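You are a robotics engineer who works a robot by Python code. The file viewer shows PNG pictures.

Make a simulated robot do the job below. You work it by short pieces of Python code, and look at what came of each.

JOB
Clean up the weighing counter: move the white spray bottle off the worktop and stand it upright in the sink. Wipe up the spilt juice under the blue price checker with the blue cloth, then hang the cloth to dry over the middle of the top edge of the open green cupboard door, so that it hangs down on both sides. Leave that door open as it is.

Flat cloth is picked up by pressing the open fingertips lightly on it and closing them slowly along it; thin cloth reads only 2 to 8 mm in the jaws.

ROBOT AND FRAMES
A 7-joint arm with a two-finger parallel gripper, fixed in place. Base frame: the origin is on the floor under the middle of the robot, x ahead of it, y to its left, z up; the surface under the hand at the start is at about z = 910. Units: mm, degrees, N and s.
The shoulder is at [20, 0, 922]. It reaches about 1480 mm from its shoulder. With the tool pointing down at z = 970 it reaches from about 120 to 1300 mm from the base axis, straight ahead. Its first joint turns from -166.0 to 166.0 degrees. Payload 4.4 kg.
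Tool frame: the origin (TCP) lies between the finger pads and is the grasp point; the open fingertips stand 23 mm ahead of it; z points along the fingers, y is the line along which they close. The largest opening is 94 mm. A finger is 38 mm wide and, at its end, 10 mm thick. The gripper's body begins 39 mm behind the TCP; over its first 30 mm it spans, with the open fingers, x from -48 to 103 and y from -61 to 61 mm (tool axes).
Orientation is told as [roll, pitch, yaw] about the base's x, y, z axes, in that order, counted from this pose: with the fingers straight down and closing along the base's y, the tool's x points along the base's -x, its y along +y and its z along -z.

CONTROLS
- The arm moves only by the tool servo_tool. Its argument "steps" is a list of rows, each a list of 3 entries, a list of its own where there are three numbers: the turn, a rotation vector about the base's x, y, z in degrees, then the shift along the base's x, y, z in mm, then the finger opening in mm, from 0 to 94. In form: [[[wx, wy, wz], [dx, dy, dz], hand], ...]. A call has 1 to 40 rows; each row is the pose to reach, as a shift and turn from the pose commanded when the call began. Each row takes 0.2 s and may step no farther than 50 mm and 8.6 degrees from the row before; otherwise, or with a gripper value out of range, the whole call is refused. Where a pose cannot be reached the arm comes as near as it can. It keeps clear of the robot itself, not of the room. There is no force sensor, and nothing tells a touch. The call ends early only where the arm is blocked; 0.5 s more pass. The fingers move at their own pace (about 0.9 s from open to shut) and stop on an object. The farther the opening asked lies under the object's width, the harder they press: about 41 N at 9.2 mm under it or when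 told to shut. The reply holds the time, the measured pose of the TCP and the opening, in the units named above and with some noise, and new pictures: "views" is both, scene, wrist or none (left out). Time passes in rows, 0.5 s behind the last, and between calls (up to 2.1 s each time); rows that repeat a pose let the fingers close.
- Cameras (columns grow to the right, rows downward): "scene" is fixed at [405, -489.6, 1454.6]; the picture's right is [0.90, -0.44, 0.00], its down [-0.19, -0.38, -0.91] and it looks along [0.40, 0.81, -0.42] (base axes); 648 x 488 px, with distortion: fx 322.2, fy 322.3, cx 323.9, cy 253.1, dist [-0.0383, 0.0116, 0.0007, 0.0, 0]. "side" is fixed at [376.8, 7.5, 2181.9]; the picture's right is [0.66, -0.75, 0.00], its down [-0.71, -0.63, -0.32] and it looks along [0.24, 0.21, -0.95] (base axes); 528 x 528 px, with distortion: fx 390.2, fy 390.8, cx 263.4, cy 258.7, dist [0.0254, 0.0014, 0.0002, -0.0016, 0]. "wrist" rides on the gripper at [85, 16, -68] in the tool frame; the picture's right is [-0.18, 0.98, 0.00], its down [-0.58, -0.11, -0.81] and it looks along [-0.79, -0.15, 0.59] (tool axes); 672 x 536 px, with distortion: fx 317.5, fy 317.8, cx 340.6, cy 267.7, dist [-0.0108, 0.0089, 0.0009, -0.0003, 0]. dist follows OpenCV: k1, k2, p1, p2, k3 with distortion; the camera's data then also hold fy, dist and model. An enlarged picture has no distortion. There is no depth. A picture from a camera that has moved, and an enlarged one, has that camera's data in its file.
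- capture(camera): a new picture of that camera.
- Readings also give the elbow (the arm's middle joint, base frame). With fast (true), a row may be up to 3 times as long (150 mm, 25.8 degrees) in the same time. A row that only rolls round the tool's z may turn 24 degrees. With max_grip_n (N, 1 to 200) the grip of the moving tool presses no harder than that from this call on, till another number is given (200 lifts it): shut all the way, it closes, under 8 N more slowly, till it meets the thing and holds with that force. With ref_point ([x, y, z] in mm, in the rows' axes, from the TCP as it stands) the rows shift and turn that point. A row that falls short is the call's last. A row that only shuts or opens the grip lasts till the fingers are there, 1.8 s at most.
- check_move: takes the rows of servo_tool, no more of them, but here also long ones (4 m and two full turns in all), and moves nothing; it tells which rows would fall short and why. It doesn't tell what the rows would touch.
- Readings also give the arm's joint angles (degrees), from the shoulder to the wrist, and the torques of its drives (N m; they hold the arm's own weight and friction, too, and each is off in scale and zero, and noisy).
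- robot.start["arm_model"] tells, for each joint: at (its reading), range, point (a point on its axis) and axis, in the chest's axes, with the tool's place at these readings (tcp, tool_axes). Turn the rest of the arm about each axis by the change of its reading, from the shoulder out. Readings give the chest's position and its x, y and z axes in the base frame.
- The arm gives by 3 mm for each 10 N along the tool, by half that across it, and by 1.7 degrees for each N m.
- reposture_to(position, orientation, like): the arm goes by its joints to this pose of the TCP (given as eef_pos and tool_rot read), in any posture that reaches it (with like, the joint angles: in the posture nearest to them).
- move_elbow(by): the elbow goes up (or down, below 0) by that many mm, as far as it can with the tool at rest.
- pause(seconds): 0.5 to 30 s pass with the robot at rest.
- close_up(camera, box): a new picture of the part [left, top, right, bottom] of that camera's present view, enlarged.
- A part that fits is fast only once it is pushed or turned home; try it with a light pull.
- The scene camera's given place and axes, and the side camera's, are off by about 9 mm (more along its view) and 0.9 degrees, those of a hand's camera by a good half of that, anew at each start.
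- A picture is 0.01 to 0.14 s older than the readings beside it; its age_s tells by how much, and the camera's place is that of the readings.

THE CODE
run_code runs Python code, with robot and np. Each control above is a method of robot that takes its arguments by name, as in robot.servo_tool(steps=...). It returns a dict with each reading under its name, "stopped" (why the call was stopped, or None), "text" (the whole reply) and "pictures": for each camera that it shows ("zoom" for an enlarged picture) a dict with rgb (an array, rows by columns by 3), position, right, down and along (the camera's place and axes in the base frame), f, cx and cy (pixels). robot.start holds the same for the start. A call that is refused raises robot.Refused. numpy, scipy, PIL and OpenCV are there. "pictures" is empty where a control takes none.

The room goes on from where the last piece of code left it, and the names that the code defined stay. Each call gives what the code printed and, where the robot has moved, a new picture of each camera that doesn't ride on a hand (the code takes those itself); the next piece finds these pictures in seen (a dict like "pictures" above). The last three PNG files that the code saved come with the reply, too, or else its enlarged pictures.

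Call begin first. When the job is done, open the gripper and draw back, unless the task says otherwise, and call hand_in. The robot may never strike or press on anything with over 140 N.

Request:
begin()

```text
The code runs in /workdir/runs/start0.
t: 0.0
eef_pos: [779.0, 68.7, 1281.8]
tool_rot: [0.0, 0.0, 0.1]
width: 94.0
joint angles: [-5.1, 2.8, 11.5, 91.0, 0.0, 74.7, 5.1]
joint torques: [-1.24, -31.96, -42.45, -29.45, 0.13, 0.26, 0.14]
elbow: [166.3, 11.7, 1576.5]
chest position: [-0.3, 0.6, 922.3]
chest axes: [[1.0, 0.0, 0.0], [0.0, 1.0, 0.0], [0.0, 0.0, 1.0]]
at 0 s; pictures: scene, side
```

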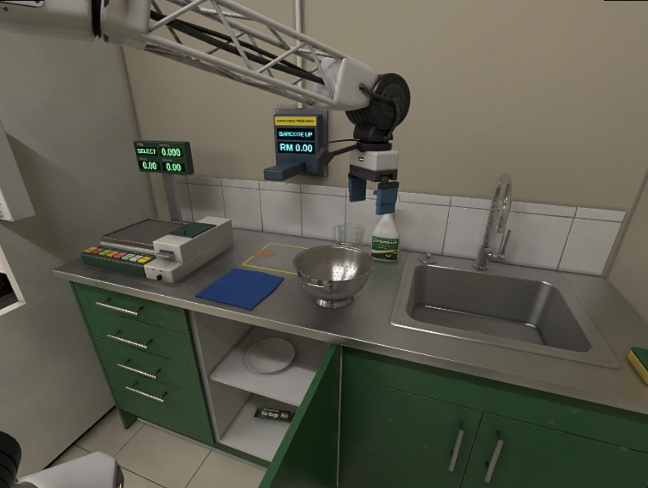

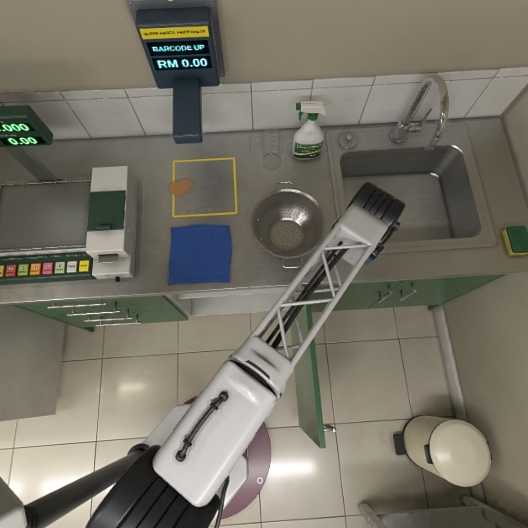

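```python
import json
s=robot.start
for k,v in s.items():
    if k!='pictures': print(k, v)
for k,p in s['pictures'].items():
    print(k,{a:(b if a!='rgb' else b.shape) for a,b in p.items()})
from PIL import Image
r=robot.capture(camera='wrist')
print(r['text'])
p=r['pictures']['wrist']
print({a:(b if a!='rgb' else b.shape) for a,b in p.items()})
Image.fromarray(p['rgb']).save('w0.png')
z=robot.close_up(camera='side',box=[150,80,390,300]); Image.fromarray(z['pictures']['zoom']['rgb']).save('z1.png')
print({a:(b if a!='rgb' else b.shape) for a,b in z['pictures']['zoom'].items()})
z=robot.close_up(camera='scene',box=[190,150,440,340]); Image.fromarray(z['pictures']['zoom']['rgb']).save('z2.png')
```

```text
stopped None
text t: 0.0
eef_pos: [779.0, 68.7, 1281.8]
tool_rot: [0.0, 0.0, 0.1]
width: 94.0
joint angles: [-5.1, 2.8, 11.5, 91.0, 0.0, 74.7, 5.1]
joint torques: [-1.24, -31.96, -42.45, -29.45, 0.13, 0.26, 0.14]
elbow: [166.3, 11.7, 1576.5]
chest position: [-0.3, 0.6, 922.3]
chest axes: [[1.0, 0.0, 0.0], [0.0, 1.0, 0.0], [0.0, 0.0, 1.0]]
t 0.0
eef_pos [779.0, 68.7, 1281.8]
tool_rot [0.0, 0.0, 0.1]
width 94.0
joint angles [-5.1, 2.8, 11.5, 91.0, 0.0, 74.7, 5.1]
joint torques [-1.24, -31.96, -42.45, -29.45, 0.13, 0.26, 0.14]
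elbow [166.3, 11.7, 1576.5]
chest position [-0.3, 0.6, 922.3]
chest axes [[1.0, 0.0, 0.0], [0.0, 1.0, 0.0], [0.0, 0.0, 1.0]]
arm_model {'at': [-5.13, 2.81, 11.48, 90.98, 0.0, 74.73, 5.13], 'range': [[-164.0, 164.0], [-84.0, 118.0], [-26.0, 95.0], [2.0, 147.0], [-164.0, 164.0], [-115.0, 115.0], [-172.0, 172.0]], 'point': [[20.0, 0.0, -221.9], [20.0, 0.0, 0.0], [36.5, 1.5, 337.6], [166.9, 13.2, 653.0], [371.6, 31.6, 647.6], [779.3, 68.2, 535.9], [779.3, 68.2, 465.9]], 'axis': [[0.0, 0.0, -1.0], [-0.0895, 0.996, 0.0], [-0.0895, 0.996, 0.0], [-0.0895, 0.996, 0.0], [0.9608, 0.0863, -0.2634], [-0.0895, 0.996, 0.0], [0.0, 0.0, -1.0]], 'slides': [False, False, False, False, False, False, False], 'tcp': [779.3, 68.2, 358.9], 'tool_axes': [[-1.0, 0.0, 0.0], [0.0, 1.0, 0.0], [0.0, 0.0, -1.0]]}
scene {'position': array([ 405. , -489.6, 1454.6]), 'right': array([ 0.8989, -0.4382,  0.    ]), 'down': array([-0.1855, -0.3806, -0.9059]), 'along': array([ 0.3969,  0.8143, -0.4234]), 'f': 322.2, 'cx': 323.9, 'cy': 253.1, 'fy': 322.3, 'dist': array([-0.0383,  0.0116,  0.0007,  0.    ,  0.    ]), 'model': 'radial', 'age_s': 0.031, 'rgb': (488, 648, 3)}
wrist {'position': array([ 694.5,   85. , 1350. ]), 'right': array([1.854e-01, 9.827e-01, 2.000e-04]), 'down': array([ 0.5824, -0.11  ,  0.8054]), 'along': array([ 0.7915, -0.1493, -0.5927]), 'f': 317.5, 'cx': 340.6, 'cy': 267.7, 'fy': 317.8, 'dist': array([-0.0108,  0.0089,  0.0009, -0.0003,  0.    ]), 'model': 'radial', 'age_s': 0.024, 'rgb': (536, 672, 3)}
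side {'position': array([ 376.8,    7.5, 2181.9]), 'right': array([ 0.6604, -0.7509,  0.    ]), 'down': array([-0.7111, -0.6254, -0.3212]), 'along': array([ 0.2412,  0.2121, -0.947 ]), 'f': 390.2, 'cx': 263.4, 'cy': 258.7, 'fy': 390.8, 'dist': array([ 0.0254,  0.0014,  0.0002, -0.0016,  0.    ]), 'model': 'radial', 'age_s': 0.021, 'rgb': (528, 528, 3)}
taken
{'position': array([ 694.5,   85. , 1350. ]), 'right': array([1.854e-01, 9.827e-01, 2.000e-04]), 'down': array([ 0.5824, -0.11  ,  0.8054]), 'along': array([ 0.7915, -0.1493, -0.5927]), 'f': 317.5, 'cx': 340.6, 'cy': 267.7, 'fy': 317.8, 'dist': array([-0.0108,  0.0089,  0.0009, -0.0003,  0.    ]), 'model': 'radial', 'age_s': 0.024, 'rgb': (536, 672, 3)}
{'position': array([ 376.8,    7.5, 2181.9]), 'right': array([ 0.6604, -0.7509,  0.    ]), 'down': array([-0.7111, -0.6254, -0.3212]), 'along': array([ 0.2412,  0.2121, -0.947 ]), 'f': 860.6, 'cx': 249.0, 'cy': 414.3, 'age_s': 0.021, 'rgb': (528, 528, 3)}
at 0 s; pictures: w0.png, z1.png, z2.png
```

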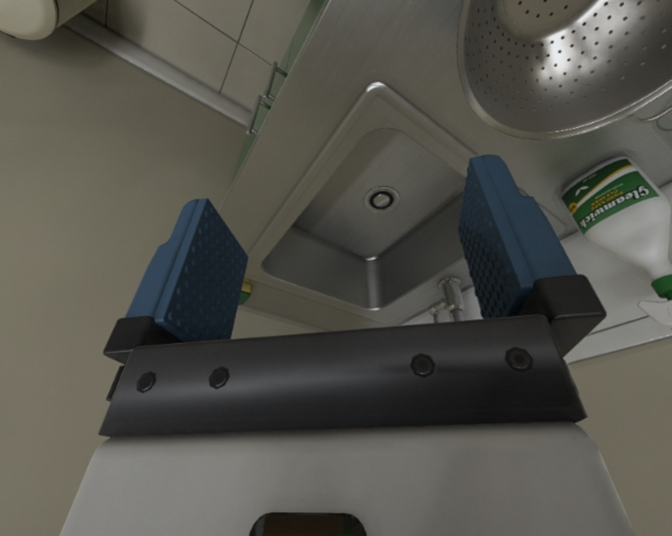

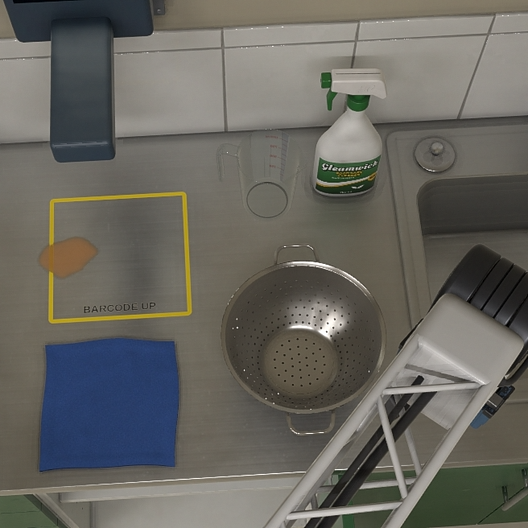

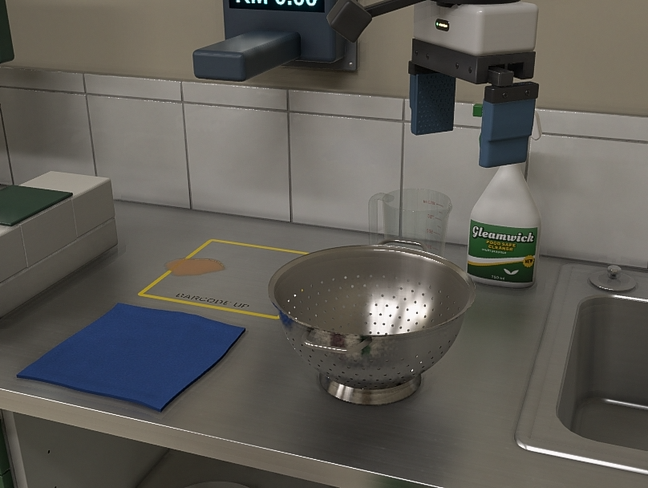

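```python
import cv2
from scipy.spatial.transform import Rotation as Rot
np.set_printoptions(precision=1,suppress=True,linewidth=160)
def Kd(p):
    K=np.array([[p['f'],0,p['cx']],[0,p.get('fy',p['f']),p['cy']],[0,0,1.]])
    d=np.array(p.get('dist',np.zeros(5)),float)
    return K,d
def Rc(p):
    R=np.array([p['right'],p['down'],p['along']],float)
    u,s,vt=np.linalg.svd(R); return u@vt
def ray(p,uv):
    K,d=Kd(p)
    n=cv2.undistortPoints(np.array([[uv]],float),K,d)[0,0]
    v=Rc(p).T@np.array([n[0],n[1],1.]); return np.array(p['position'],float),v/np.linalg.norm(v)
def onz(p,uv,z):
    o,v=ray(p,uv); return o+v*(z-o[2])/v[2]
def proj(p,X):
    K,d=Kd(p); X=np.atleast_2d(np.array(X,float))
    Xc=(X-np.array(p['position']))@Rc(p).T
    uv,_=cv2.projectPoints(Xc,np.zeros(3),np.zeros(3),K,d); return uv[:,0]
def tri(obs):
    A=np.zeros((3,3));b=np.zeros(3)
    rs=[ray(p,uv) for p,uv in obs]
    for o,v in rs:
        M=np.eye(3)-np.outer(v,v);A+=M;b+=M@o
    X=np.linalg.solve(A,b)
    return X,[round(float(np.linalg.norm(np.cross(X-o,v))),1) for o,v in rs]
def zoom(cam,box,name=None):
    z=robot.close_up(camera=cam,box=box)['pictures']['zoom']
    if name: Image.fromarray(z['rgb']).save(name)
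    return z
zs=zoom('side',[150,80,390,300]); zc=zoom('scene',[190,150,440,340])
for n,a,b in [('yellowBL',(52,197),(210,240)),('yellowFL',(51,320),(139,294)),('clothBL',(46,342),(118,303)),('clothBR',(175,340),(246,329)),('clothFR',(175,467),(161,410)),('clothFL',(40,470),(17,376)),('stain',(68,257),(195,266)),('plug',(436,148),(613,270)),('checkerFLtop',(52,147),(193,52)),('checkerFRtop',(114,145),(242,56)),('checkerFRbot',(114,158),(243,80)),('nozzle',(324,79),(476,110))]:
    print(n,*tri([(zs,a),(zc,b)]))
S0=s['pictures']['side'];C0=s['pictures']['scene']
zd=zoom('side',[250,270,400,460],'z1.png'); zd2=zoom('scene',[200,300,440,488],'z2.png')
zoom('side',[310,60,528,290],'z3.png');
```

```text
yellowBL [778.6 825.1 876. ] [4.7, 4.7]
yellowFL [611.4 653.1 883.8] [3.3, 3.3]
clothBL [576.3 628.9 888.2] [4.6, 4.6]
clothBR [720.1 473.8 886.7] [3.0, 3.0]
clothFR [561.9 325.8 892.1] [2.8, 2.8]
clothFL [419.1 479.6 890.9] [4.1, 4.1]
stain [715.6 716.1 882.5] [1.0, 1.0]
plug [1290.9  373.6  901.3] [0.5, 0.5]
checkerFLtop [ 722.   650.9 1239.3] [0.7, 0.7]
checkerFRtop [ 775.4  592.9 1239.6] [2.2, 2.2]
checkerFRbot [ 776.4  599.9 1205.2] [1.3, 1.3]
nozzle [1098.9  497.8 1150. ] [0.8, 0.8]
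at 0 s; pictures: z1.png, z2.png, z3.png
```

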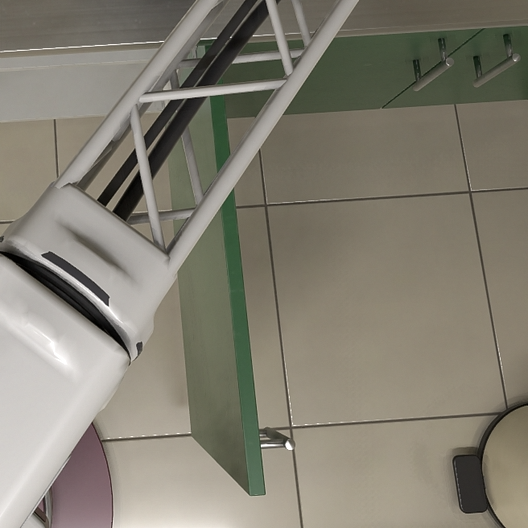

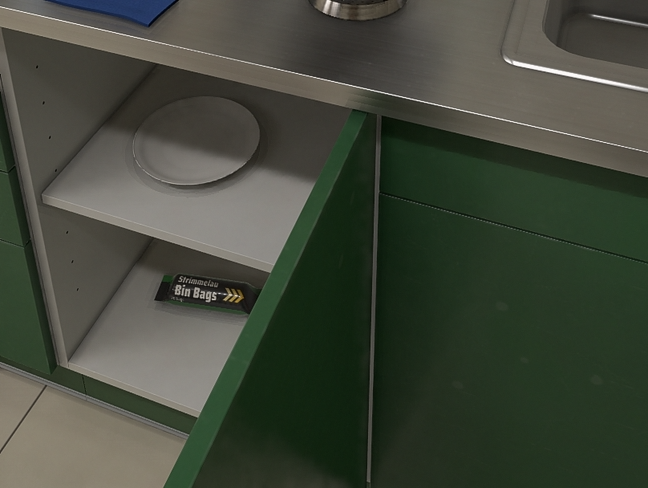

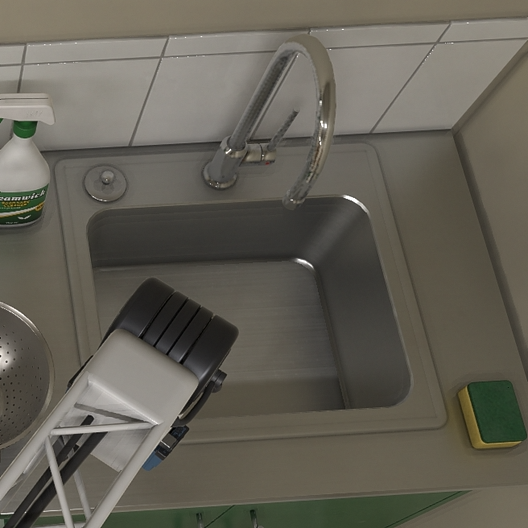

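```python
R0=np.diag([-1.,1,-1])
def RPY(r,p,y): return Rot.from_euler('xyz',[r,p,y],degrees=True).as_matrix()@R0
def toRPY(R): return Rot.from_matrix(R@R0.T).as_euler('xyz',degrees=True)
st={'p':np.array([779.0,68.7,1281.8]),'R':RPY(0,0,0.1),'w':94.0}
LOG=[]
def rows_for(wps,step=35,dang=6):
    p0,Ra=st['p'].copy(),st['R'].copy(); w=st['w']; out=[]
    for wp in wps:
        p1=np.array(wp[0],float) if wp[0] is not None else p0
        Rb=wp[1] if len(wp)>1 and wp[1] is not None else Ra
        w1=wp[2] if len(wp)>2 and wp[2] is not None else w
        rv=Rot.from_matrix(Rb@Ra.T).as_rotvec()
        n=max(1,int(np.ceil(np.linalg.norm(p1-p0)/step)),int(np.ceil(np.degrees(np.linalg.norm(rv))/dang)))
        for i in range(1,n+1):
            t=i/n
            out.append((p0+(p1-p0)*t,Rot.from_rotvec(rv*t).as_matrix()@Ra,w+(w1-w)*t))
        p0,Ra,w=p1,Rb,w1
    return out
def enc(rows):
    return [[np.degrees(Rot.from_matrix(R@st['R'].T).as_rotvec()).tolist(),(p-st['p']).tolist(),float(w)] for p,R,w in rows]
def show(r):
    print('t',r['t'],'pos',r['eef_pos'],'rot',r['tool_rot'],'w',r['width'],'stop',r['stopped'],'\n  q',r['joint angles'],'tau',r['joint torques'],'elbow',r['elbow'])
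def run_rows(rows,views=None,quiet=False,**kw):
    r=None
    for i in range(0,len(rows),40):
        ch=rows[i:i+40]
        a=dict(steps=enc(ch),**kw)
        if views and i+40>=len(rows): a['views']=views
        r=robot.servo_tool(**a)
        st['p'],st['R'],st['w']=ch[-1][0].copy(),ch[-1][1].copy(),ch[-1][2]
        LOG.append({k:v for k,v in r.items() if k!='pictures'})
        if r['stopped']:
            print('STOPPED',r['text']); st['p']=np.array(r['eef_pos']); st['R']=RPY(*r['tool_rot']); break
    if not quiet: show(r)
    return r
def go(p=None,R=None,w=None,step=35,dang=6,**kw):
    return run_rows(rows_for([(p,R,w)],step,dang),**kw)
def path(wps,step=35,dang=6,**kw):
    return run_rows(rows_for(wps,step,dang),**kw)
def chk(wps):
    rows=rows_for(wps,400,60)
    print(robot.check_move(steps=enc(rows))['text'])
V={}
def snap(name,cam='wrist',save=True):
    r=robot.capture(camera=cam); p=r['pictures'][cam]
    p['tcp']=np.array(LOG[-1]['eef_pos']) if LOG else None
    p['Rt']=RPY(*LOG[-1]['tool_rot']) if LOG else None
    V[name]=p
    if save: Image.fromarray(p['rgb']).save(name+'.png')
    return p
V['w0']=p
ang=np.radians(43)
Vv=np.array([np.cos(ang),np.sin(ang),0]);Uu=np.array([np.sin(ang),-np.cos(ang),0]);Zz=np.array([0,0,1.])
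def B(u,v,z): return Uu*u+Vv*v+Zz*z
def C(X): X=np.array(X); return np.array([X@Uu,X@Vv,X[...,2]]).T
def Ry(yaw,tilt=0,roll=0):
    # yaw relative to counter; tilt>0: fingers lean forward (away from the camera side)
    return RPY(roll,-tilt,np.degrees(ang)+yaw)
print(C(st['p']))
r=go(B(350,750,1330),Ry(0,-20))
snap('a1');snap('a1s','side',False);snap('a1c','scene',False)
```

```text
[ 481.   616.6 1281.8]
t 2.1 pos [786.3, 254.7, 1329.5] rot [-0.1, 20.0, 42.7] w 94.0 stop None 
  q [-20.1, 12.9, 7.8, 78.9, -7.8, 99.0, -22.7] tau [-0.13, -38.95, -45.43, -28.87, -0.39, 0.88, 0.67] elbow [246.8, 83.0, 1549.7]
at 2 s; pictures: scene, side, a1.png
```

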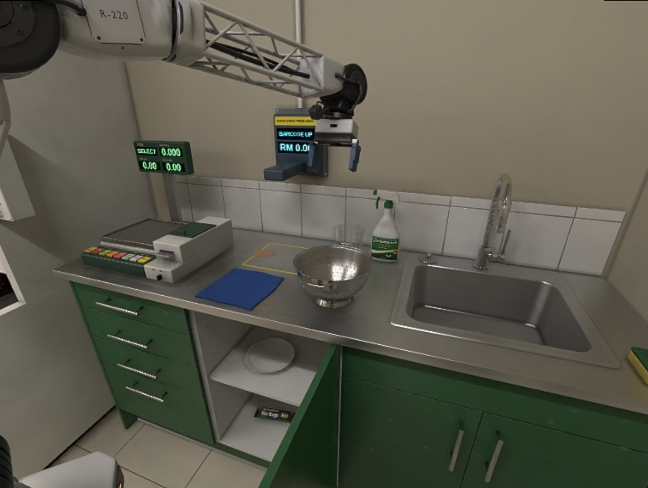

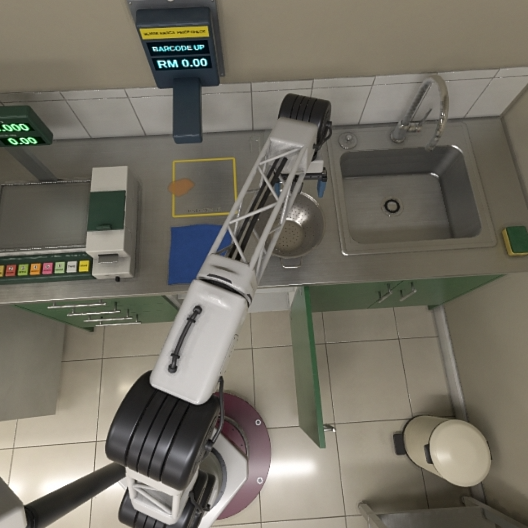

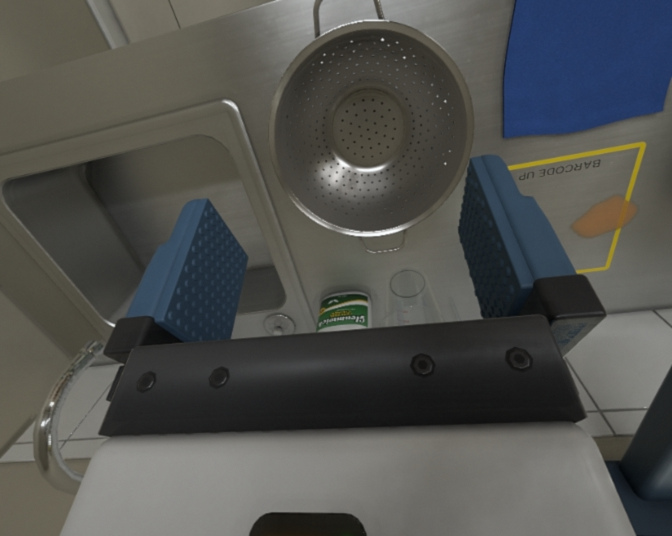

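```python
r=go(B(400,760,1300),Ry(0,12)); snap('a2');snap('a2s','side',False);snap('a2c','scene',False)
r=go(B(100,680,1300),Ry(0,-5)); snap('a3');snap('a3s','side',False);snap('a3c','scene',False)
r=go(B(-50,680,1200),Ry(-10,-5)); snap('a4');snap('a4s','side',False);snap('a4c','scene',False)
```

```text
t 3.8 pos [829.3, 226.3, 1300.0] rot [0.1, -11.8, 42.8] w 94.0 stop None 
  q [-14.4, 6.6, 11.3, 85.0, 6.3, 66.9, -30.4] tau [-0.83, -35.35, -45.6, -29.49, 0.14, 0.0, 0.27] elbow [204.1, 46.1, 1564.2]
t 6.0 pos [566.7, 389.4, 1299.5] rot [0.0, 5.2, 43.1] w 94.0 stop None 
  q [-35.7, -4.3, 12.4, 96.7, -0.7, 80.2, -7.1] tau [-1.54, -27.37, -40.91, -29.46, 0.11, 0.3, 0.18] elbow [77.8, 41.1, 1585.0]
t 7.5 pos [462.8, 497.6, 1199.6] rot [-0.3, 5.0, 32.9] w 94.0 stop None 
  q [-48.1, -4.7, 16.5, 101.7, 1.1, 71.4, 14.9] tau [-1.4, -26.19, -41.12, -28.54, 0.18, 0.41, 0.18] elbow [78.6, 66.8, 1578.4]
at 8 s; pictures: scene, side, a2.png, a3.png, a4.png
```

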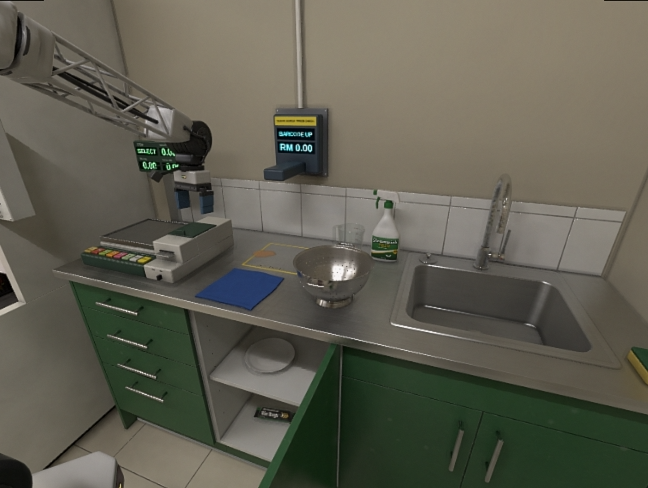

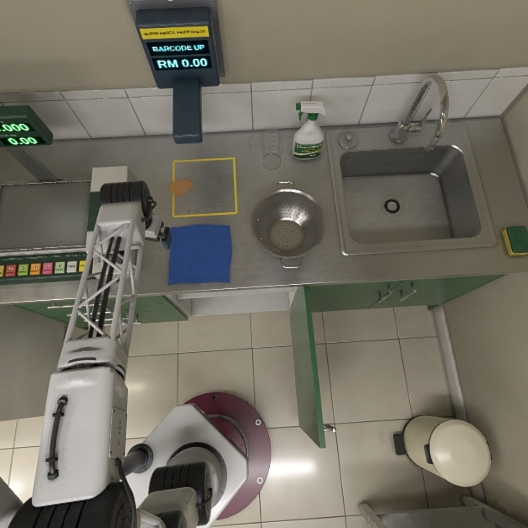

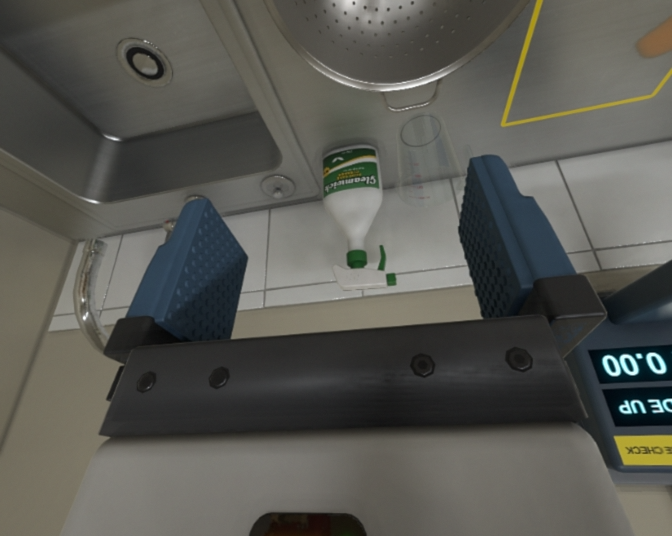

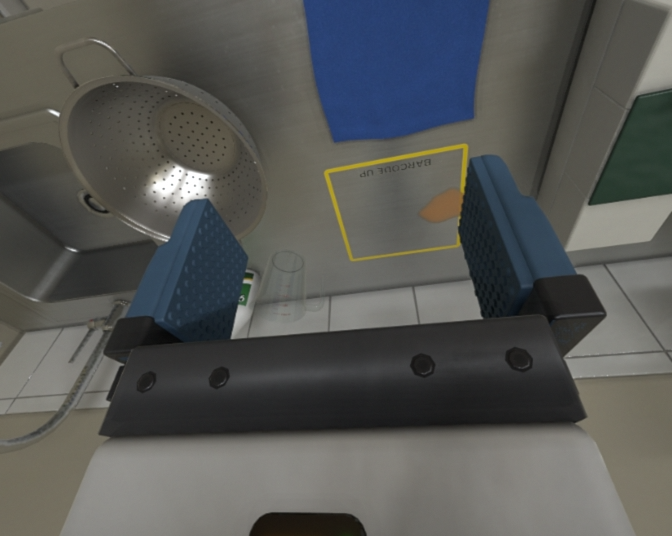

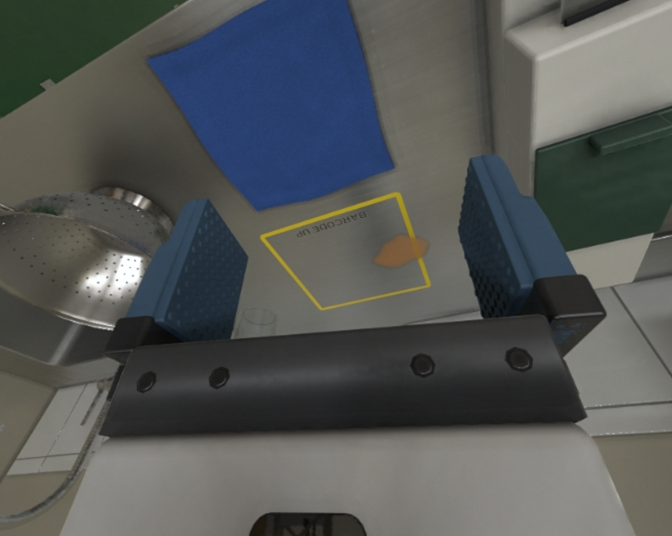

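```python
from scipy.optimize import least_squares
from scipy.ndimage import map_coordinates
def yel(p):
    a=p['rgb'].astype(float); return np.minimum(a[...,0],a[...,1]*1.15)-a[...,2]
def linefit(p,a,b,t0=0.08,t1=0.92,hw=5):
    Y=yel(p); a=np.array(a,float);b=np.array(b,float); d=(b-a)/np.linalg.norm(b-a); n=np.array([-d[1],d[0]])
    pts=[]
    for t in np.linspace(t0,t1,40):
        c=a+(b-a)*t; s_=np.linspace(-hw,hw,41); q=c+s_[:,None]*n
        y=map_coordinates(Y,[q[:,1],q[:,0]],order=1)
        if y.max()<45 or max(y[0],y[-1])>35: continue
        w=np.clip(y-0.4*y.max(),0,None); pts.append(c+n*(w@s_)/w.sum())
    pts=np.array(pts); K,dd=Kd(p)
    un=cv2.undistortPoints(pts[:,None,:],K,dd)[:,0]
    for it in range(3):
        m=un.mean(0); _,_,vt=np.linalg.svd(un-m); e=(un-m)@vt[1]
        un=un[np.abs(e)<=max(2*e.std(),1e-4)]
    return np.array([*vt[1],-m@vt[1]])
def corner(p,l1,l2):
    x=np.cross(l1,l2); x=x/x[2]; K,dd=Kd(p)
    return cv2.projectPoints(x[None],np.zeros(3),np.zeros(3),K,dd)[0][0,0]
OBS=[]
def add(view,name,uv,s=1.0): OBS.append((view,name,np.array(uv,float),s))
def quad(view,cs,ranges={}):
    p=V[view]; names=['FL','FR','BR','BL']; L={}
    for i in range(4):
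        a,b=names[i],names[(i+1)%4]
        if a in cs and b in cs:
            try: L[i]=linefit(p,cs[a],cs[b],*ranges.get(i,(0.08,0.92)))
            except Exception as e: print(view,i,'fail')
    for i in range(4):
        if i in L and (i-1)%4 in L:
            c=corner(p,L[i],L[(i-1)%4]); print(view,names[i],c,cs[names[i]]); add(view,'y'+names[i],c,0.4)
quad('a4',dict(FL=(398,194),FR=(263,237),BR=(322,308),BL=(429,286)))
quad('a3',dict(FL=(466,146),FR=(327,172),BR=(351,260),BL=(460,246)))
V['zs']=zs;V['zc']=zc
quad('zs',dict(FL=(51,320),FR=(190,314),BR=(184,194),BL=(52,198)))
p=V['a1']; l0=linefit(p,(644,145),(512,167)); l3=linefit(p,(644,145),(607,268)); l2=linefit(p,(607,268),(578,272))
add('a1','yFL',corner(p,l0,l3),0.4); add('a1','yBL',corner(p,l2,l3),0.7)
p=V['a2']; l1=linefit(p,(503,125),(540,2)); l2=linefit(p,(503,125),(654,96)); l3=linefit(p,(654,96),(671,73))
add('a2','yBR',corner(p,l1,l2),0.4); add('a2','yBL',corner(p,l2,l3),0.7)
p=zc; l0=linefit(p,(139,294),(278,317)); l3=linefit(p,(139,294),(210,240)); l2=linefit(p,(210,240),(305,252))
add('zc','yFL',corner(p,l0,l3),0.7); add('zc','yBL',corner(p,l2,l3),0.7)
print(OBS[-6:])
def crops(items,name,half=24,sc=6,cols=4):
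    tiles=[]
    for view,uv in items:
        im=V[view]['rgb']; x,y=int(uv[0]),int(uv[1])
        pad=np.pad(im,((half,half),(half,half),(0,0)))
        t=cv2.resize(pad[y:y+2*half+1,x:x+2*half+1],None,fx=sc,fy=sc,interpolation=cv2.INTER_CUBIC).copy()
        c=int((half+0.5+uv[0]-x)*sc),int((half+0.5+uv[1]-y)*sc)
        cv2.drawMarker(t,c,(255,0,0),cv2.MARKER_CROSS,10,1)
        cv2.putText(t,f'{view} {uv[0]:.0f},{uv[1]:.0f}',(3,14),0,0.45,(255,255,0),1)
        tiles.append(t)
    while len(tiles)%cols: tiles.append(np.zeros_like(tiles[0]))
    Image.fromarray(np.vstack([np.hstack(tiles[i:i+cols]) for i in range(0,len(tiles),cols)])).save(name)
crops([('w0',(380,199)),('a2',(144,63)),('a4s',(391,206)),('a3',(93,202)),('a1',(281,328)),('a2',(277,191)),('zs',(436,148)),('zc',(613,270)),('a2',(392,279)),('zs',(325,79)),('zc',(476,110)),('a2',(357,259))],'c.png',half=20,sc=6)
```

```text
a4 FL [397.2 193.1] (398, 194)
a4 FR [260.8 236.4] (263, 237)
a4 BR [320.9 308.9] (322, 308)
a4 BL [428.8 285.3] (429, 286)
a3 FL [465.6 144.8] (466, 146)
a3 FR [325.2 171.2] (327, 172)
a3 BR [351.3 259.8] (351, 260)
a3 BL [457.  245.4] (460, 246)
zs FL [ 50.2 321. ] (51, 320)
zs FR [189.3 313. ] (190, 314)
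zs BR [183.7 193. ] (184, 194)
zs BL [ 51.4 200.3] (52, 198)
[('a1', 'yFL', array([643.4, 143.4]), 0.4), ('a1', 'yBL', array([606.4, 267.7]), 0.7), ('a2', 'yBR', array([502., 125.]), 0.4), ('a2', 'yBL', array([652.1,  95.5]), 0.7), ('zc', 'yFL', array([138.9, 294. ]), 0.7), ('zc', 'yBL', array([210.9, 239.4]), 0.7)]
at 8 s; pictures: c.png
```

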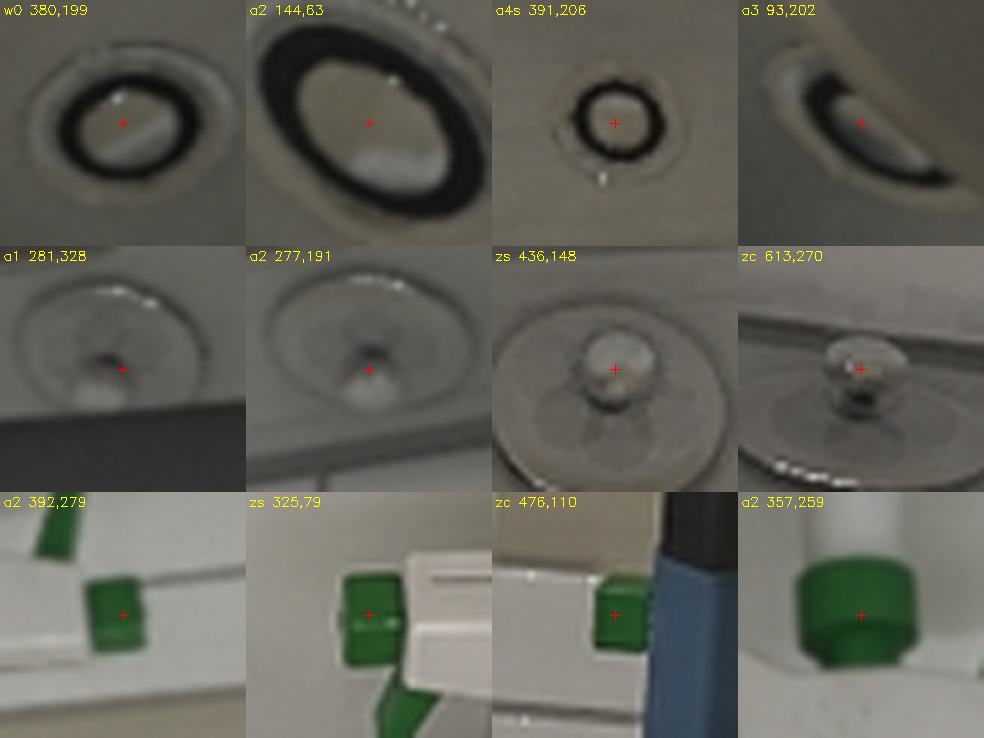

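```python
add('w0','drain',(381,199.5),.6);add('a2','drain',(144.3,62.8),.6);add('a4s','drain',(391.5,205.5),.5)
add('a1','plug',(277.3,330.5),1);add('a2','plug',(277,192.3),.7);add('zs','plug',(436.8,147.7),1);add('zc','plug',(613.7,269.5),1.5)
add('a2','noz',(390.7,279),.7);add('zs','noz',(325.7,79.7),1);add('zc','noz',(477,110),2)
r=path([(B(30,760,1200),Ry(-30,0))]); snap('a5')
r=path([(B(200,650,1250),Ry(45,-5))]); snap('a6');snap('a6s','side',False);snap('a6c','scene',False)
r=path([(B(250,380,1250),Ry(-60,-30))]); snap('a7');snap('a7s','side',False);snap('a7c','scene',False)
```

```text
t 8.9 pos [578.6, 496.0, 1199.0] rot [0.0, -0.1, 12.8] w 94.0 stop None 
  q [-41.6, 0.8, 16.3, 95.4, -0.1, 67.5, 28.8] tau [-1.26, -30.42, -44.3, -29.14, 0.29, 0.24, 0.19] elbow [134.2, 102.6, 1568.9]
t 11.8 pos [613.9, 295.9, 1250.4] rot [-0.1, 5.1, 88.2] w 94.0 stop None 
  q [-27.7, -6.2, 15.2, 100.1, -4.6, 73.3, -59.0] tau [-1.68, -23.89, -38.74, -29.21, -0.04, 0.46, 0.3] elbow [77.2, 30.7, 1583.7]
t 15.9 pos [448.8, 74.5, 1249.0] rot [0.1, 30.1, -17.2] w 94.0 stop None 
  q [-5.4, -18.9, 14.9, 115.2, 11.3, 96.6, 21.1] tau [-1.91, -11.82, -32.03, -29.0, 0.38, 1.09, 0.23] elbow [-63.7, -6.9, 1584.5]
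at 16 s; pictures: scene, side, a5.png, a6.png, a7.png
```

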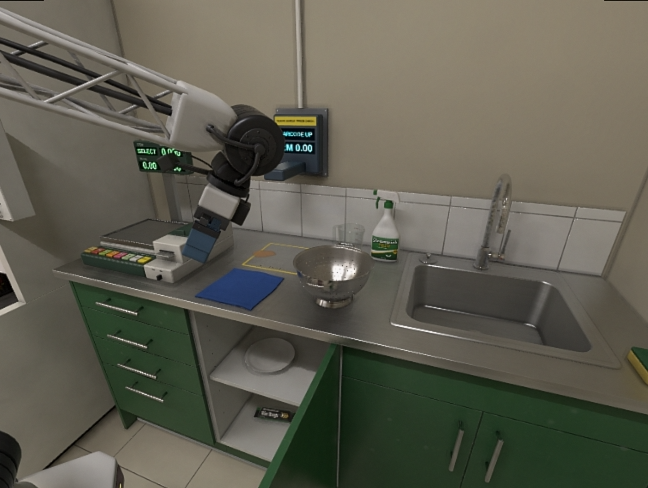

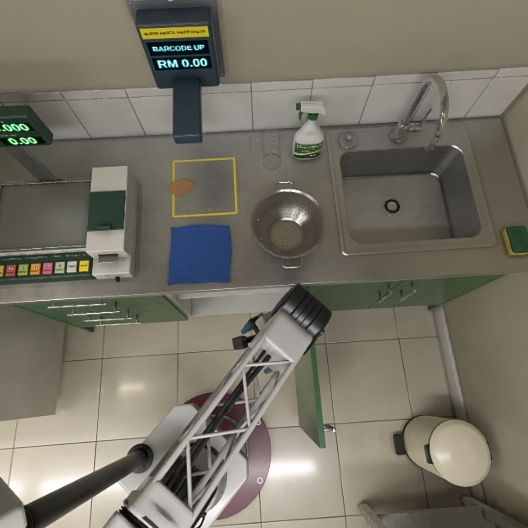

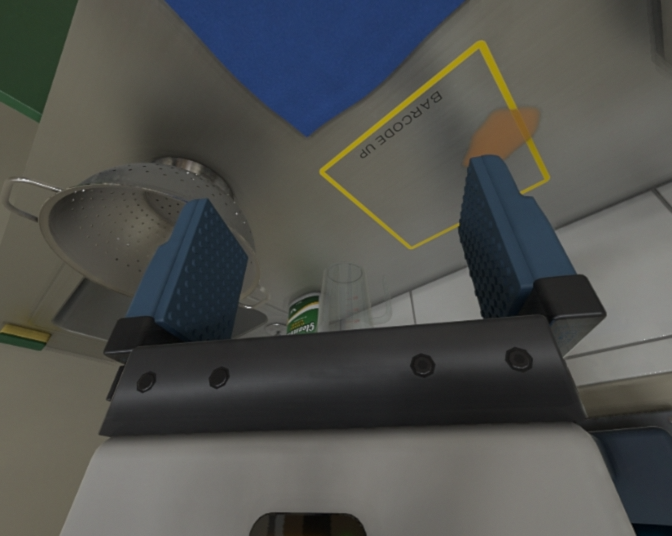

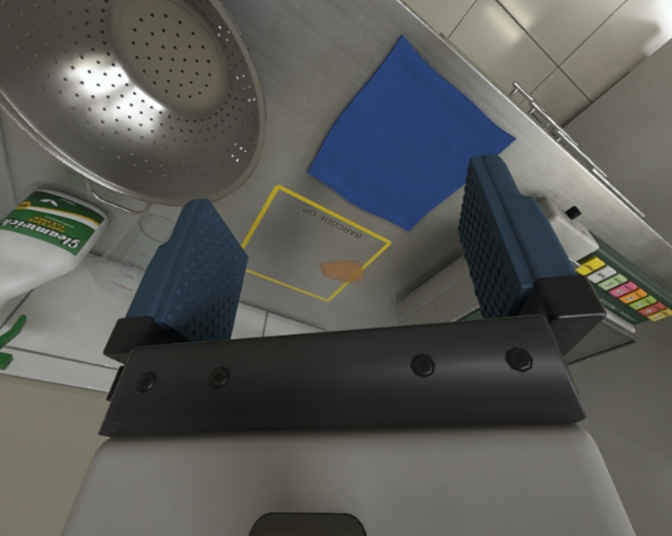

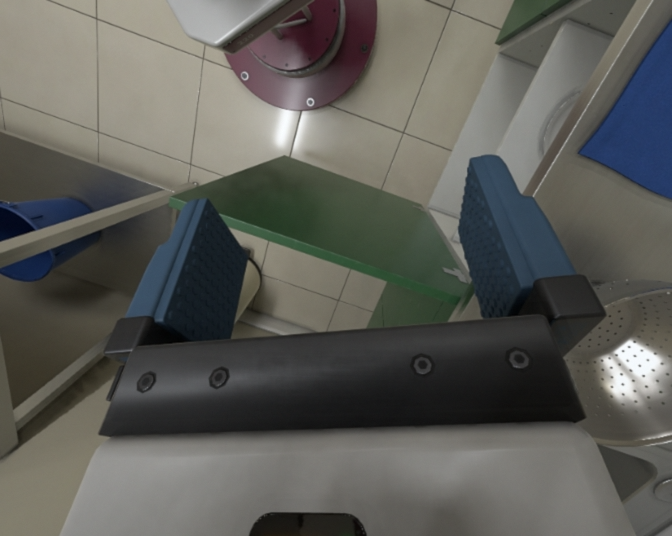

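```python
quad('a5',dict(FL=(482,43),FR=(321,173),BR=(412,248),BL=(548,179)),{2:(0.05,0.3)})
quad('a6',dict(FL=(389,242),FR=(278,186),BR=(240,269),BL=(328,300)),{1:(0.05,0.7),2:(0.15,0.95)})
def bluem(p):
    a=p['rgb'].astype(float); return (a[...,2]-a[...,0]>35)&(a[...,2]>1.45*a[...,1])
for v,n,uv in [('a6','cFR',(402,35)),('a6','cFL',(515,138.5)),('a6','cBL',(409,230.5)),('a6','cBR',(307,171.5)),('a4','cFR',(148,60)),('a4','cBL',(394,168.5)),('a4','cBR',(257,210.5)),('a3','cBL',(474,118.5)),('a3','cBR',(333,141.5)),('a5','cBR',(308,135)),('a1','cBR',(503.5,137.5)),('a1','cBL',(662,112)),('a7','cFR',(579,152)),('zs','cBL',(46,342)),('zs','cBR',(175,340)),('zs','cFR',(175,466.5)),('zs','cFL',(39.5,470)),('zc','cBL',(118,303)),('zc','cBR',(246,329)),('zc','cFR',(161,409)),('zc','cFL',(17,376))]:
    add(v,n,uv,1.2)
def camof(view):
    p=V[view]
    if abs(p['position'][2]-2181.9)<0.2: return 'side'
    if abs(p['position'][2]-1454.6)<0.2 and abs(p['position'][0]-405)<.2: return 'scene'
    return 'wrist'
CAL={k:np.zeros(6) for k in ['wrist','side','scene']}
def fixp(p,x):
    R=Rc(p); q=dict(p); q['position']=np.array(p['position'])+R.T@x[:3]
    R2=Rot.from_rotvec(np.radians(x[3:])).as_matrix()@R
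    q['right'],q['down'],q['along']=R2; return q
VOFF={}
def cp(view):
    q=fixp(V[view],CAL[camof(view)])
    if view in VOFF: q=fixp(q,VOFF[view])
    return q
def BA():
    names=sorted({o[1] for o in OBS}); names=[n for n in names if sum(o[1]==n for o in OBS)>1]
    ob=[o for o in OBS if o[1] in names]
    wv=sorted({o[0] for o in ob if camof(o[0])=='wrist'})
    X0=np.array([tri([(V[o[0]],o[2]) for o in ob if o[1]==n])[0] for n in names])
    nw=len(wv)
    def un(x):
        for i,k in enumerate(['wrist','side','scene']): CAL[k]=x[6*i:6*i+6]
        for i,k in enumerate(wv): VOFF[k]=x[18+6*i:24+6*i]
        return dict(zip(names,x[18+6*nw:].reshape(-1,3)))
    def f(x):
        P=un(x); cs={v:cp(v) for v in {o[0] for o in ob}}
        r=[(proj(cs[v],P[n])[0]-uv)/s_ for v,n,uv,s_ in ob]
        r+= [CAL['wrist']/[3,3,3,.35,.35,.35],CAL['side']/[5,5,8,.55,.55,.55],CAL['scene']/[5,5,8,.55,.55,.55]]
        r+= [VOFF[k]/[.6,.6,.6,.12,.12,.12] for k in wv]
        zy=np.array([P['y'+k][2] for k in ['FL','FR','BR','BL']]); r.append((zy-zy.mean())/0.2)
        return np.concatenate(r)
    so=least_squares(f,np.r_[np.zeros(18+6*nw),X0.ravel()],loss='soft_l1',f_scale=2)
    P=un(so.x); cov=np.sqrt(np.diag(np.linalg.inv(so.jac.T@so.jac)))
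    print('cost',so.cost,len(so.fun)); 
    for k in CAL: print(k,np.round(CAL[k],2).tolist())
    for i,n in enumerate(names): print(n,P[n],'C',C(P[n]),'sd',cov[18+6*nw+3*i:21+6*nw+3*i])
    for (v,n,uv,s_),e in zip(ob,so.fun[:2*len(ob)].reshape(-1,2)):
        if np.abs(e).max()>2: print('  res',v,n,e*s_)
    return P
P=BA()
```

```text
a5 0 fail
a5 BR [410.5 248. ] (412, 248)
a5 BL [547.5 179. ] (548, 179)
a6 FL [389.6 242.2] (389, 242)
a6 FR [277.3 185.7] (278, 186)
a6 BR [230.7 264.1] (240, 269)
a6 BL [327.4 300.3] (328, 300)
cost 15.048873044147399 180
wrist [-0.36, -0.53, -4.4, 0.42, 0.04, -0.02]
side [-2.92, -0.59, 7.93, 0.29, -0.07, -0.2]
scene [0.18, -0.67, 12.55, -0.7, 0.27, -0.15]
cBL [569.2 607.3 917.9] C [-55.9 830.4 917.9] sd [1.4 1.9 3.1]
cBR [708.7 458.7 914.3] C [147.8 831.2 914.3] sd [1.4 1.4 2.9]
cFL [418.3 468.1 914.8] C [-57.  625.1 914.8] sd [1.5 2.2 3.4]
cFR [558.2 319.4 915.2] C [147.1 626.1 915.2] sd [1.2 1.2 2.7]
drain [1246.5   83.4  745.3] C [789.1 968.5 745.3] sd [ 8.3  2.3 10.1]
noz [1076.7  478.2 1170.1] C [ 384.5 1113.6 1170.1] sd [3.  2.8 3.2]
plug [1259.2  358.1  930.7] C [ 596.9 1165.2  930.7] sd [4.6 2.6 4.8]
yBL [761.8 788.8 912.9] C [ -57.3 1095.1  912.9] sd [1.6 1.8 2.7]
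yBR [919.2 630.9 912.9] C [ 165.5 1102.5  912.9] sd [1.7 1.7 2.7]
yFL [603.7 631.8 912.9] C [-50.4 872.4 912.9] sd [1.2 1.4 2.7]
yFR [760.7 474.  912.9] C [172.1 879.6 912.9] sd [1.3 1.3 2.7]
at 16 s; pictures: none, as the robot has not moved
```

```python
def cz(cam,box,name):
    z=zoom(cam,box,name+'.png'); V[name]=z; return z
cz('side',[270,85,370,185],'bs'); cz('scene',[340,175,440,275],'bc')
def PZ(v,uv,z=912): return C(onz(cp(v),uv,z))
def T(*obs):
    X,e=tri([(cp(v),uv) for v,uv in obs]); return C(X),e
print('wall',PZ('zs',(5,144)),PZ('zs',(226,132)),PZ('zs',(520,118)))
print('front',PZ('zs',(5,491)),PZ('zs',(520,460)))
print('sink', [PZ('a7s',uv) for uv in [(341,152),(466,146),(482,238),(345,242)]])
print('stain',[PZ('zs',uv) for uv in [(38,259),(98,250),(72,237),(62,277)]])
print('checker',T(('zs',(52,147)),('zc',(193,52))),T(('zs',(114,145)),('zc',(242,56))),T(('zs',(114,158)),('zc',(243,80))))
print('cap',T(('zs',(357,102)),('a2',(357,259))))
im=V['a2']['rgb'][120:320,270:470]; Image.fromarray(cv2.resize(im,None,fx=4,fy=4,interpolation=cv2.INTER_CUBIC)).save('c.png')
```

```text
wall [-142.4 1210.5  912. ] [ 239.8 1222.5  912. ] [ 753.9 1234.6  912. ]
front [-107.6  595.4  912. ] [671.9 618.  912. ]
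sink [array([ 567.1, 1115.4,  912. ]), array([1036.3, 1123.7,  912. ]), array([1019.7,  755.1,  912. ]), array([546.8, 756.2, 912. ])]
stain [array([-75.5, 985.4, 912. ]), array([ 22.8, 998.8, 912. ]), array([ -20.9, 1024.6,  912. ]), array([-34.8, 951.1, 912. ])]
checker (array([  24. ,  953.1, 1255.1]), [1.1, 1.1]) (array([ 100.6,  952.7, 1254.7]), [0.4, 0.4]) (array([  96.3,  957.7, 1221.5]), [0.5, 0.5])
cap (array([ 432.2, 1101. , 1136.2]), [0.1, 0.1])
at 16 s; pictures: bs.png, bc.png, c.png
```

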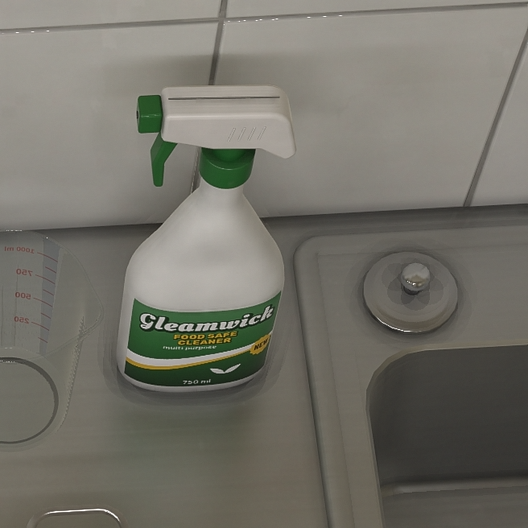

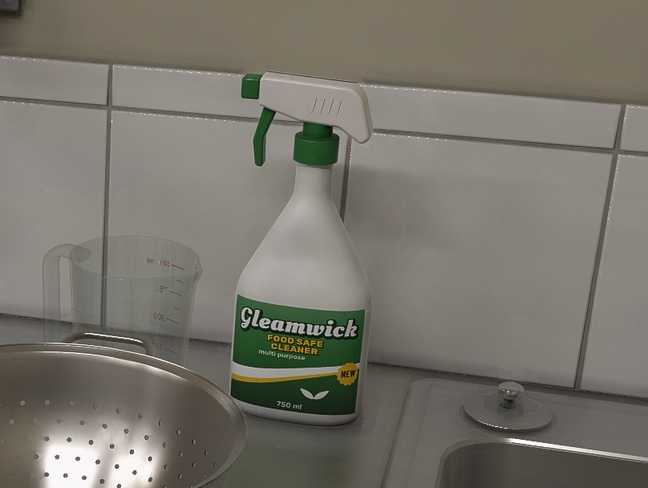

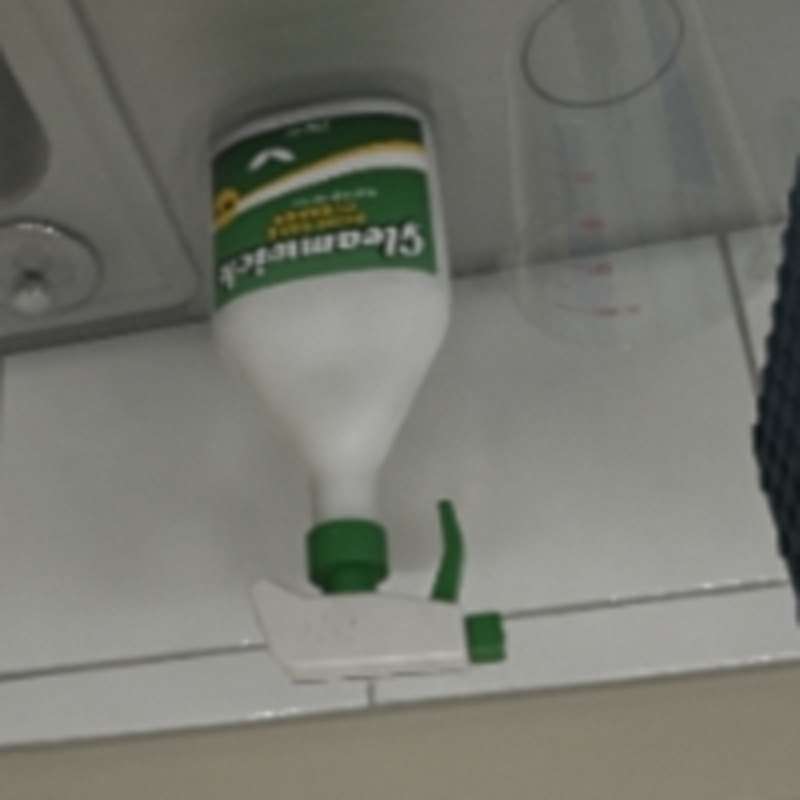

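```python
OBS[:]=[o for o in OBS if o[1]!='noz']
for n,a,b,c in [('noz',(150,114),(252,86),(390.9,278.9)),('cap',(226,168),(316,148),(356.4,257.9)),('trig',(158,183),(259,164),(380.9,245.4))]:
    add('bs',n,a,2.5);add('bc',n,b,2.5);add('a2',n,c,.7)
add('bs','plug',(415,277),2);add('bc','plug',(510,393),2)
add('a6','trig',(23,316),1.5)
P=BA()
print('tail',T(('bs',(293,155)),('bc',(366,141)),('a2',(334.1,264.9))))
print('seam front',T(('bs',(167,99)),('bc',(267,72))),'seam back',T(('bs',(278,97)),('bc',(358,84))))
print('top edges',[PZ('bs',uv,1182) for uv in [(165,87),(275,86),(165,113),(278,113)]])
print('base',[PZ('bs',uv,914) for uv in [(120,376),(185,392),(255,378)]],[PZ('bc',uv,914) for uv in [(235,410),(300,424),(358,419)]])
print('faucet tip',T(('a7s',(431,147)),('a7c',(499,231))), 'top',T(('a7s',(437,77)),('a7c',(505,177))),'base',T(('a7s',(400,133)),('a7c',(480,265))))
```

```text
cost 18.616853191603866 198
wrist [-0.68, -0.67, -4.7, 0.46, -0.01, -0.01]
side [-3.15, -1.76, 7.42, 0.33, -0.09, -0.13]
scene [-2.3, -0.99, 16.13, -0.75, 0.22, 0.12]
cBL [569.  607.3 918. ] C [-56.1 830.3 918. ] sd [1.4 1.9 3.1]
cBR [708.4 458.8 915. ] C [147.6 831.  915. ] sd [1.4 1.4 2.9]
cFL [418.4 467.9 914.8] C [-56.8 625.1 914.8] sd [1.5 2.2 3.4]
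cFR [558.2 319.4 915.8] C [147.2 626.1 915.8] sd [1.2 1.2 2.7]
cap [1104.1  436.1 1131.8] C [ 434.1 1104.9 1131.8] sd [3.4 2.7 3.3]
drain [1247.2   83.8  745. ] C [789.3 969.3 745. ] sd [8.  2.2 9.8]
noz [1075.4  477.5 1171.1] C [ 384.2 1112.2 1171.1] sd [2.9 2.7 3. ]
plug [1256.3  357.6  934.1] C [ 595.3 1162.6  934.1] sd [3.7 2.3 3.9]
trig [1079.7  468.7 1113.3] C [ 393.6 1109.3 1113.3] sd [2.9 2.4 3. ]
yBL [761.4 788.9 913.2] C [ -57.7 1094.9  913.2] sd [1.6 1.8 2.7]
yBR [919.  631.2 913.2] C [ 165.2 1102.6  913.2] sd [1.7 1.7 2.7]
yFL [603.5 631.8 913.2] C [-50.5 872.2 913.2] sd [1.2 1.4 2.7]
yFR [760.7 474.2 913.2] C [172.  879.7 913.2] sd [1.3 1.3 2.7]
tail (array([ 471.7, 1106. , 1139.7]), [1.6, 0.5, 2.0])
seam front (array([ 394. , 1113.7, 1182.2]), [0.4, 0.4]) seam back (array([ 460.2, 1116.6, 1178.2]), [0.8, 0.8])
top edges [array([ 393. , 1122.2, 1182. ]), array([ 457.5, 1120.9, 1182. ]), array([ 391.8, 1103.8, 1182. ]), array([ 457.7, 1101.7, 1182. ])]
base [array([ 384.7, 1101.3,  914. ]), array([ 429.8, 1086.8,  914. ]), array([ 479.9, 1096.6,  914. ])] [array([ 391.8, 1094.5,  914. ]), array([ 445.3, 1087.8,  914. ]), array([ 486.2, 1113.5,  914. ])]
faucet tip (array([ 790.8,  983.4, 1124.3]), [4.0, 4.0]) top (array([ 789.5, 1136.6, 1251.4]), [4.3, 4.3]) base (array([ 788. , 1183. ,  920.6]), [6.3, 6.3])
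at 16 s; pictures: none, as the robot has not moved
```

```python
Rb=Ry(-90)
chk([(B(400,850,1300),Rb),(B(434,1108,1260),Rb),(B(434,1108,1164),Rb),(B(660,900,1230),Rb),(B(660,900,990),Rb)])
r=path([(B(400,850,1300),Rb),(B(380,1040,1290),Rb,70)]); snap('b1')
r=path([(B(434,1108,1245),Rb)],step=25); snap('b2')
```

```text
every row is in reach
t 20.6 pos [1020.7, 430.8, 1289.0] rot [-0.3, 0.1, -47.3] w 69.9 stop None 
  q [-23.3, 37.6, 3.7, 48.3, -0.1, 90.7, 70.5] tau [-1.86, -56.57, -54.47, -29.22, 0.27, 0.37, 0.19] elbow [450.3, 183.7, 1412.8]
t 21.9 pos [1105.3, 437.3, 1244.8] rot [-0.2, 0.1, -47.3] w 69.9 stop None 
  q [-21.9, 50.7, -0.1, 34.0, -0.1, 95.6, 69.1] tau [-2.03, -61.81, -56.19, -27.65, 0.03, 0.33, 0.21] elbow [537.2, 206.8, 1312.3]
at 22 s; pictures: scene, side, b1.png, b2.png
```

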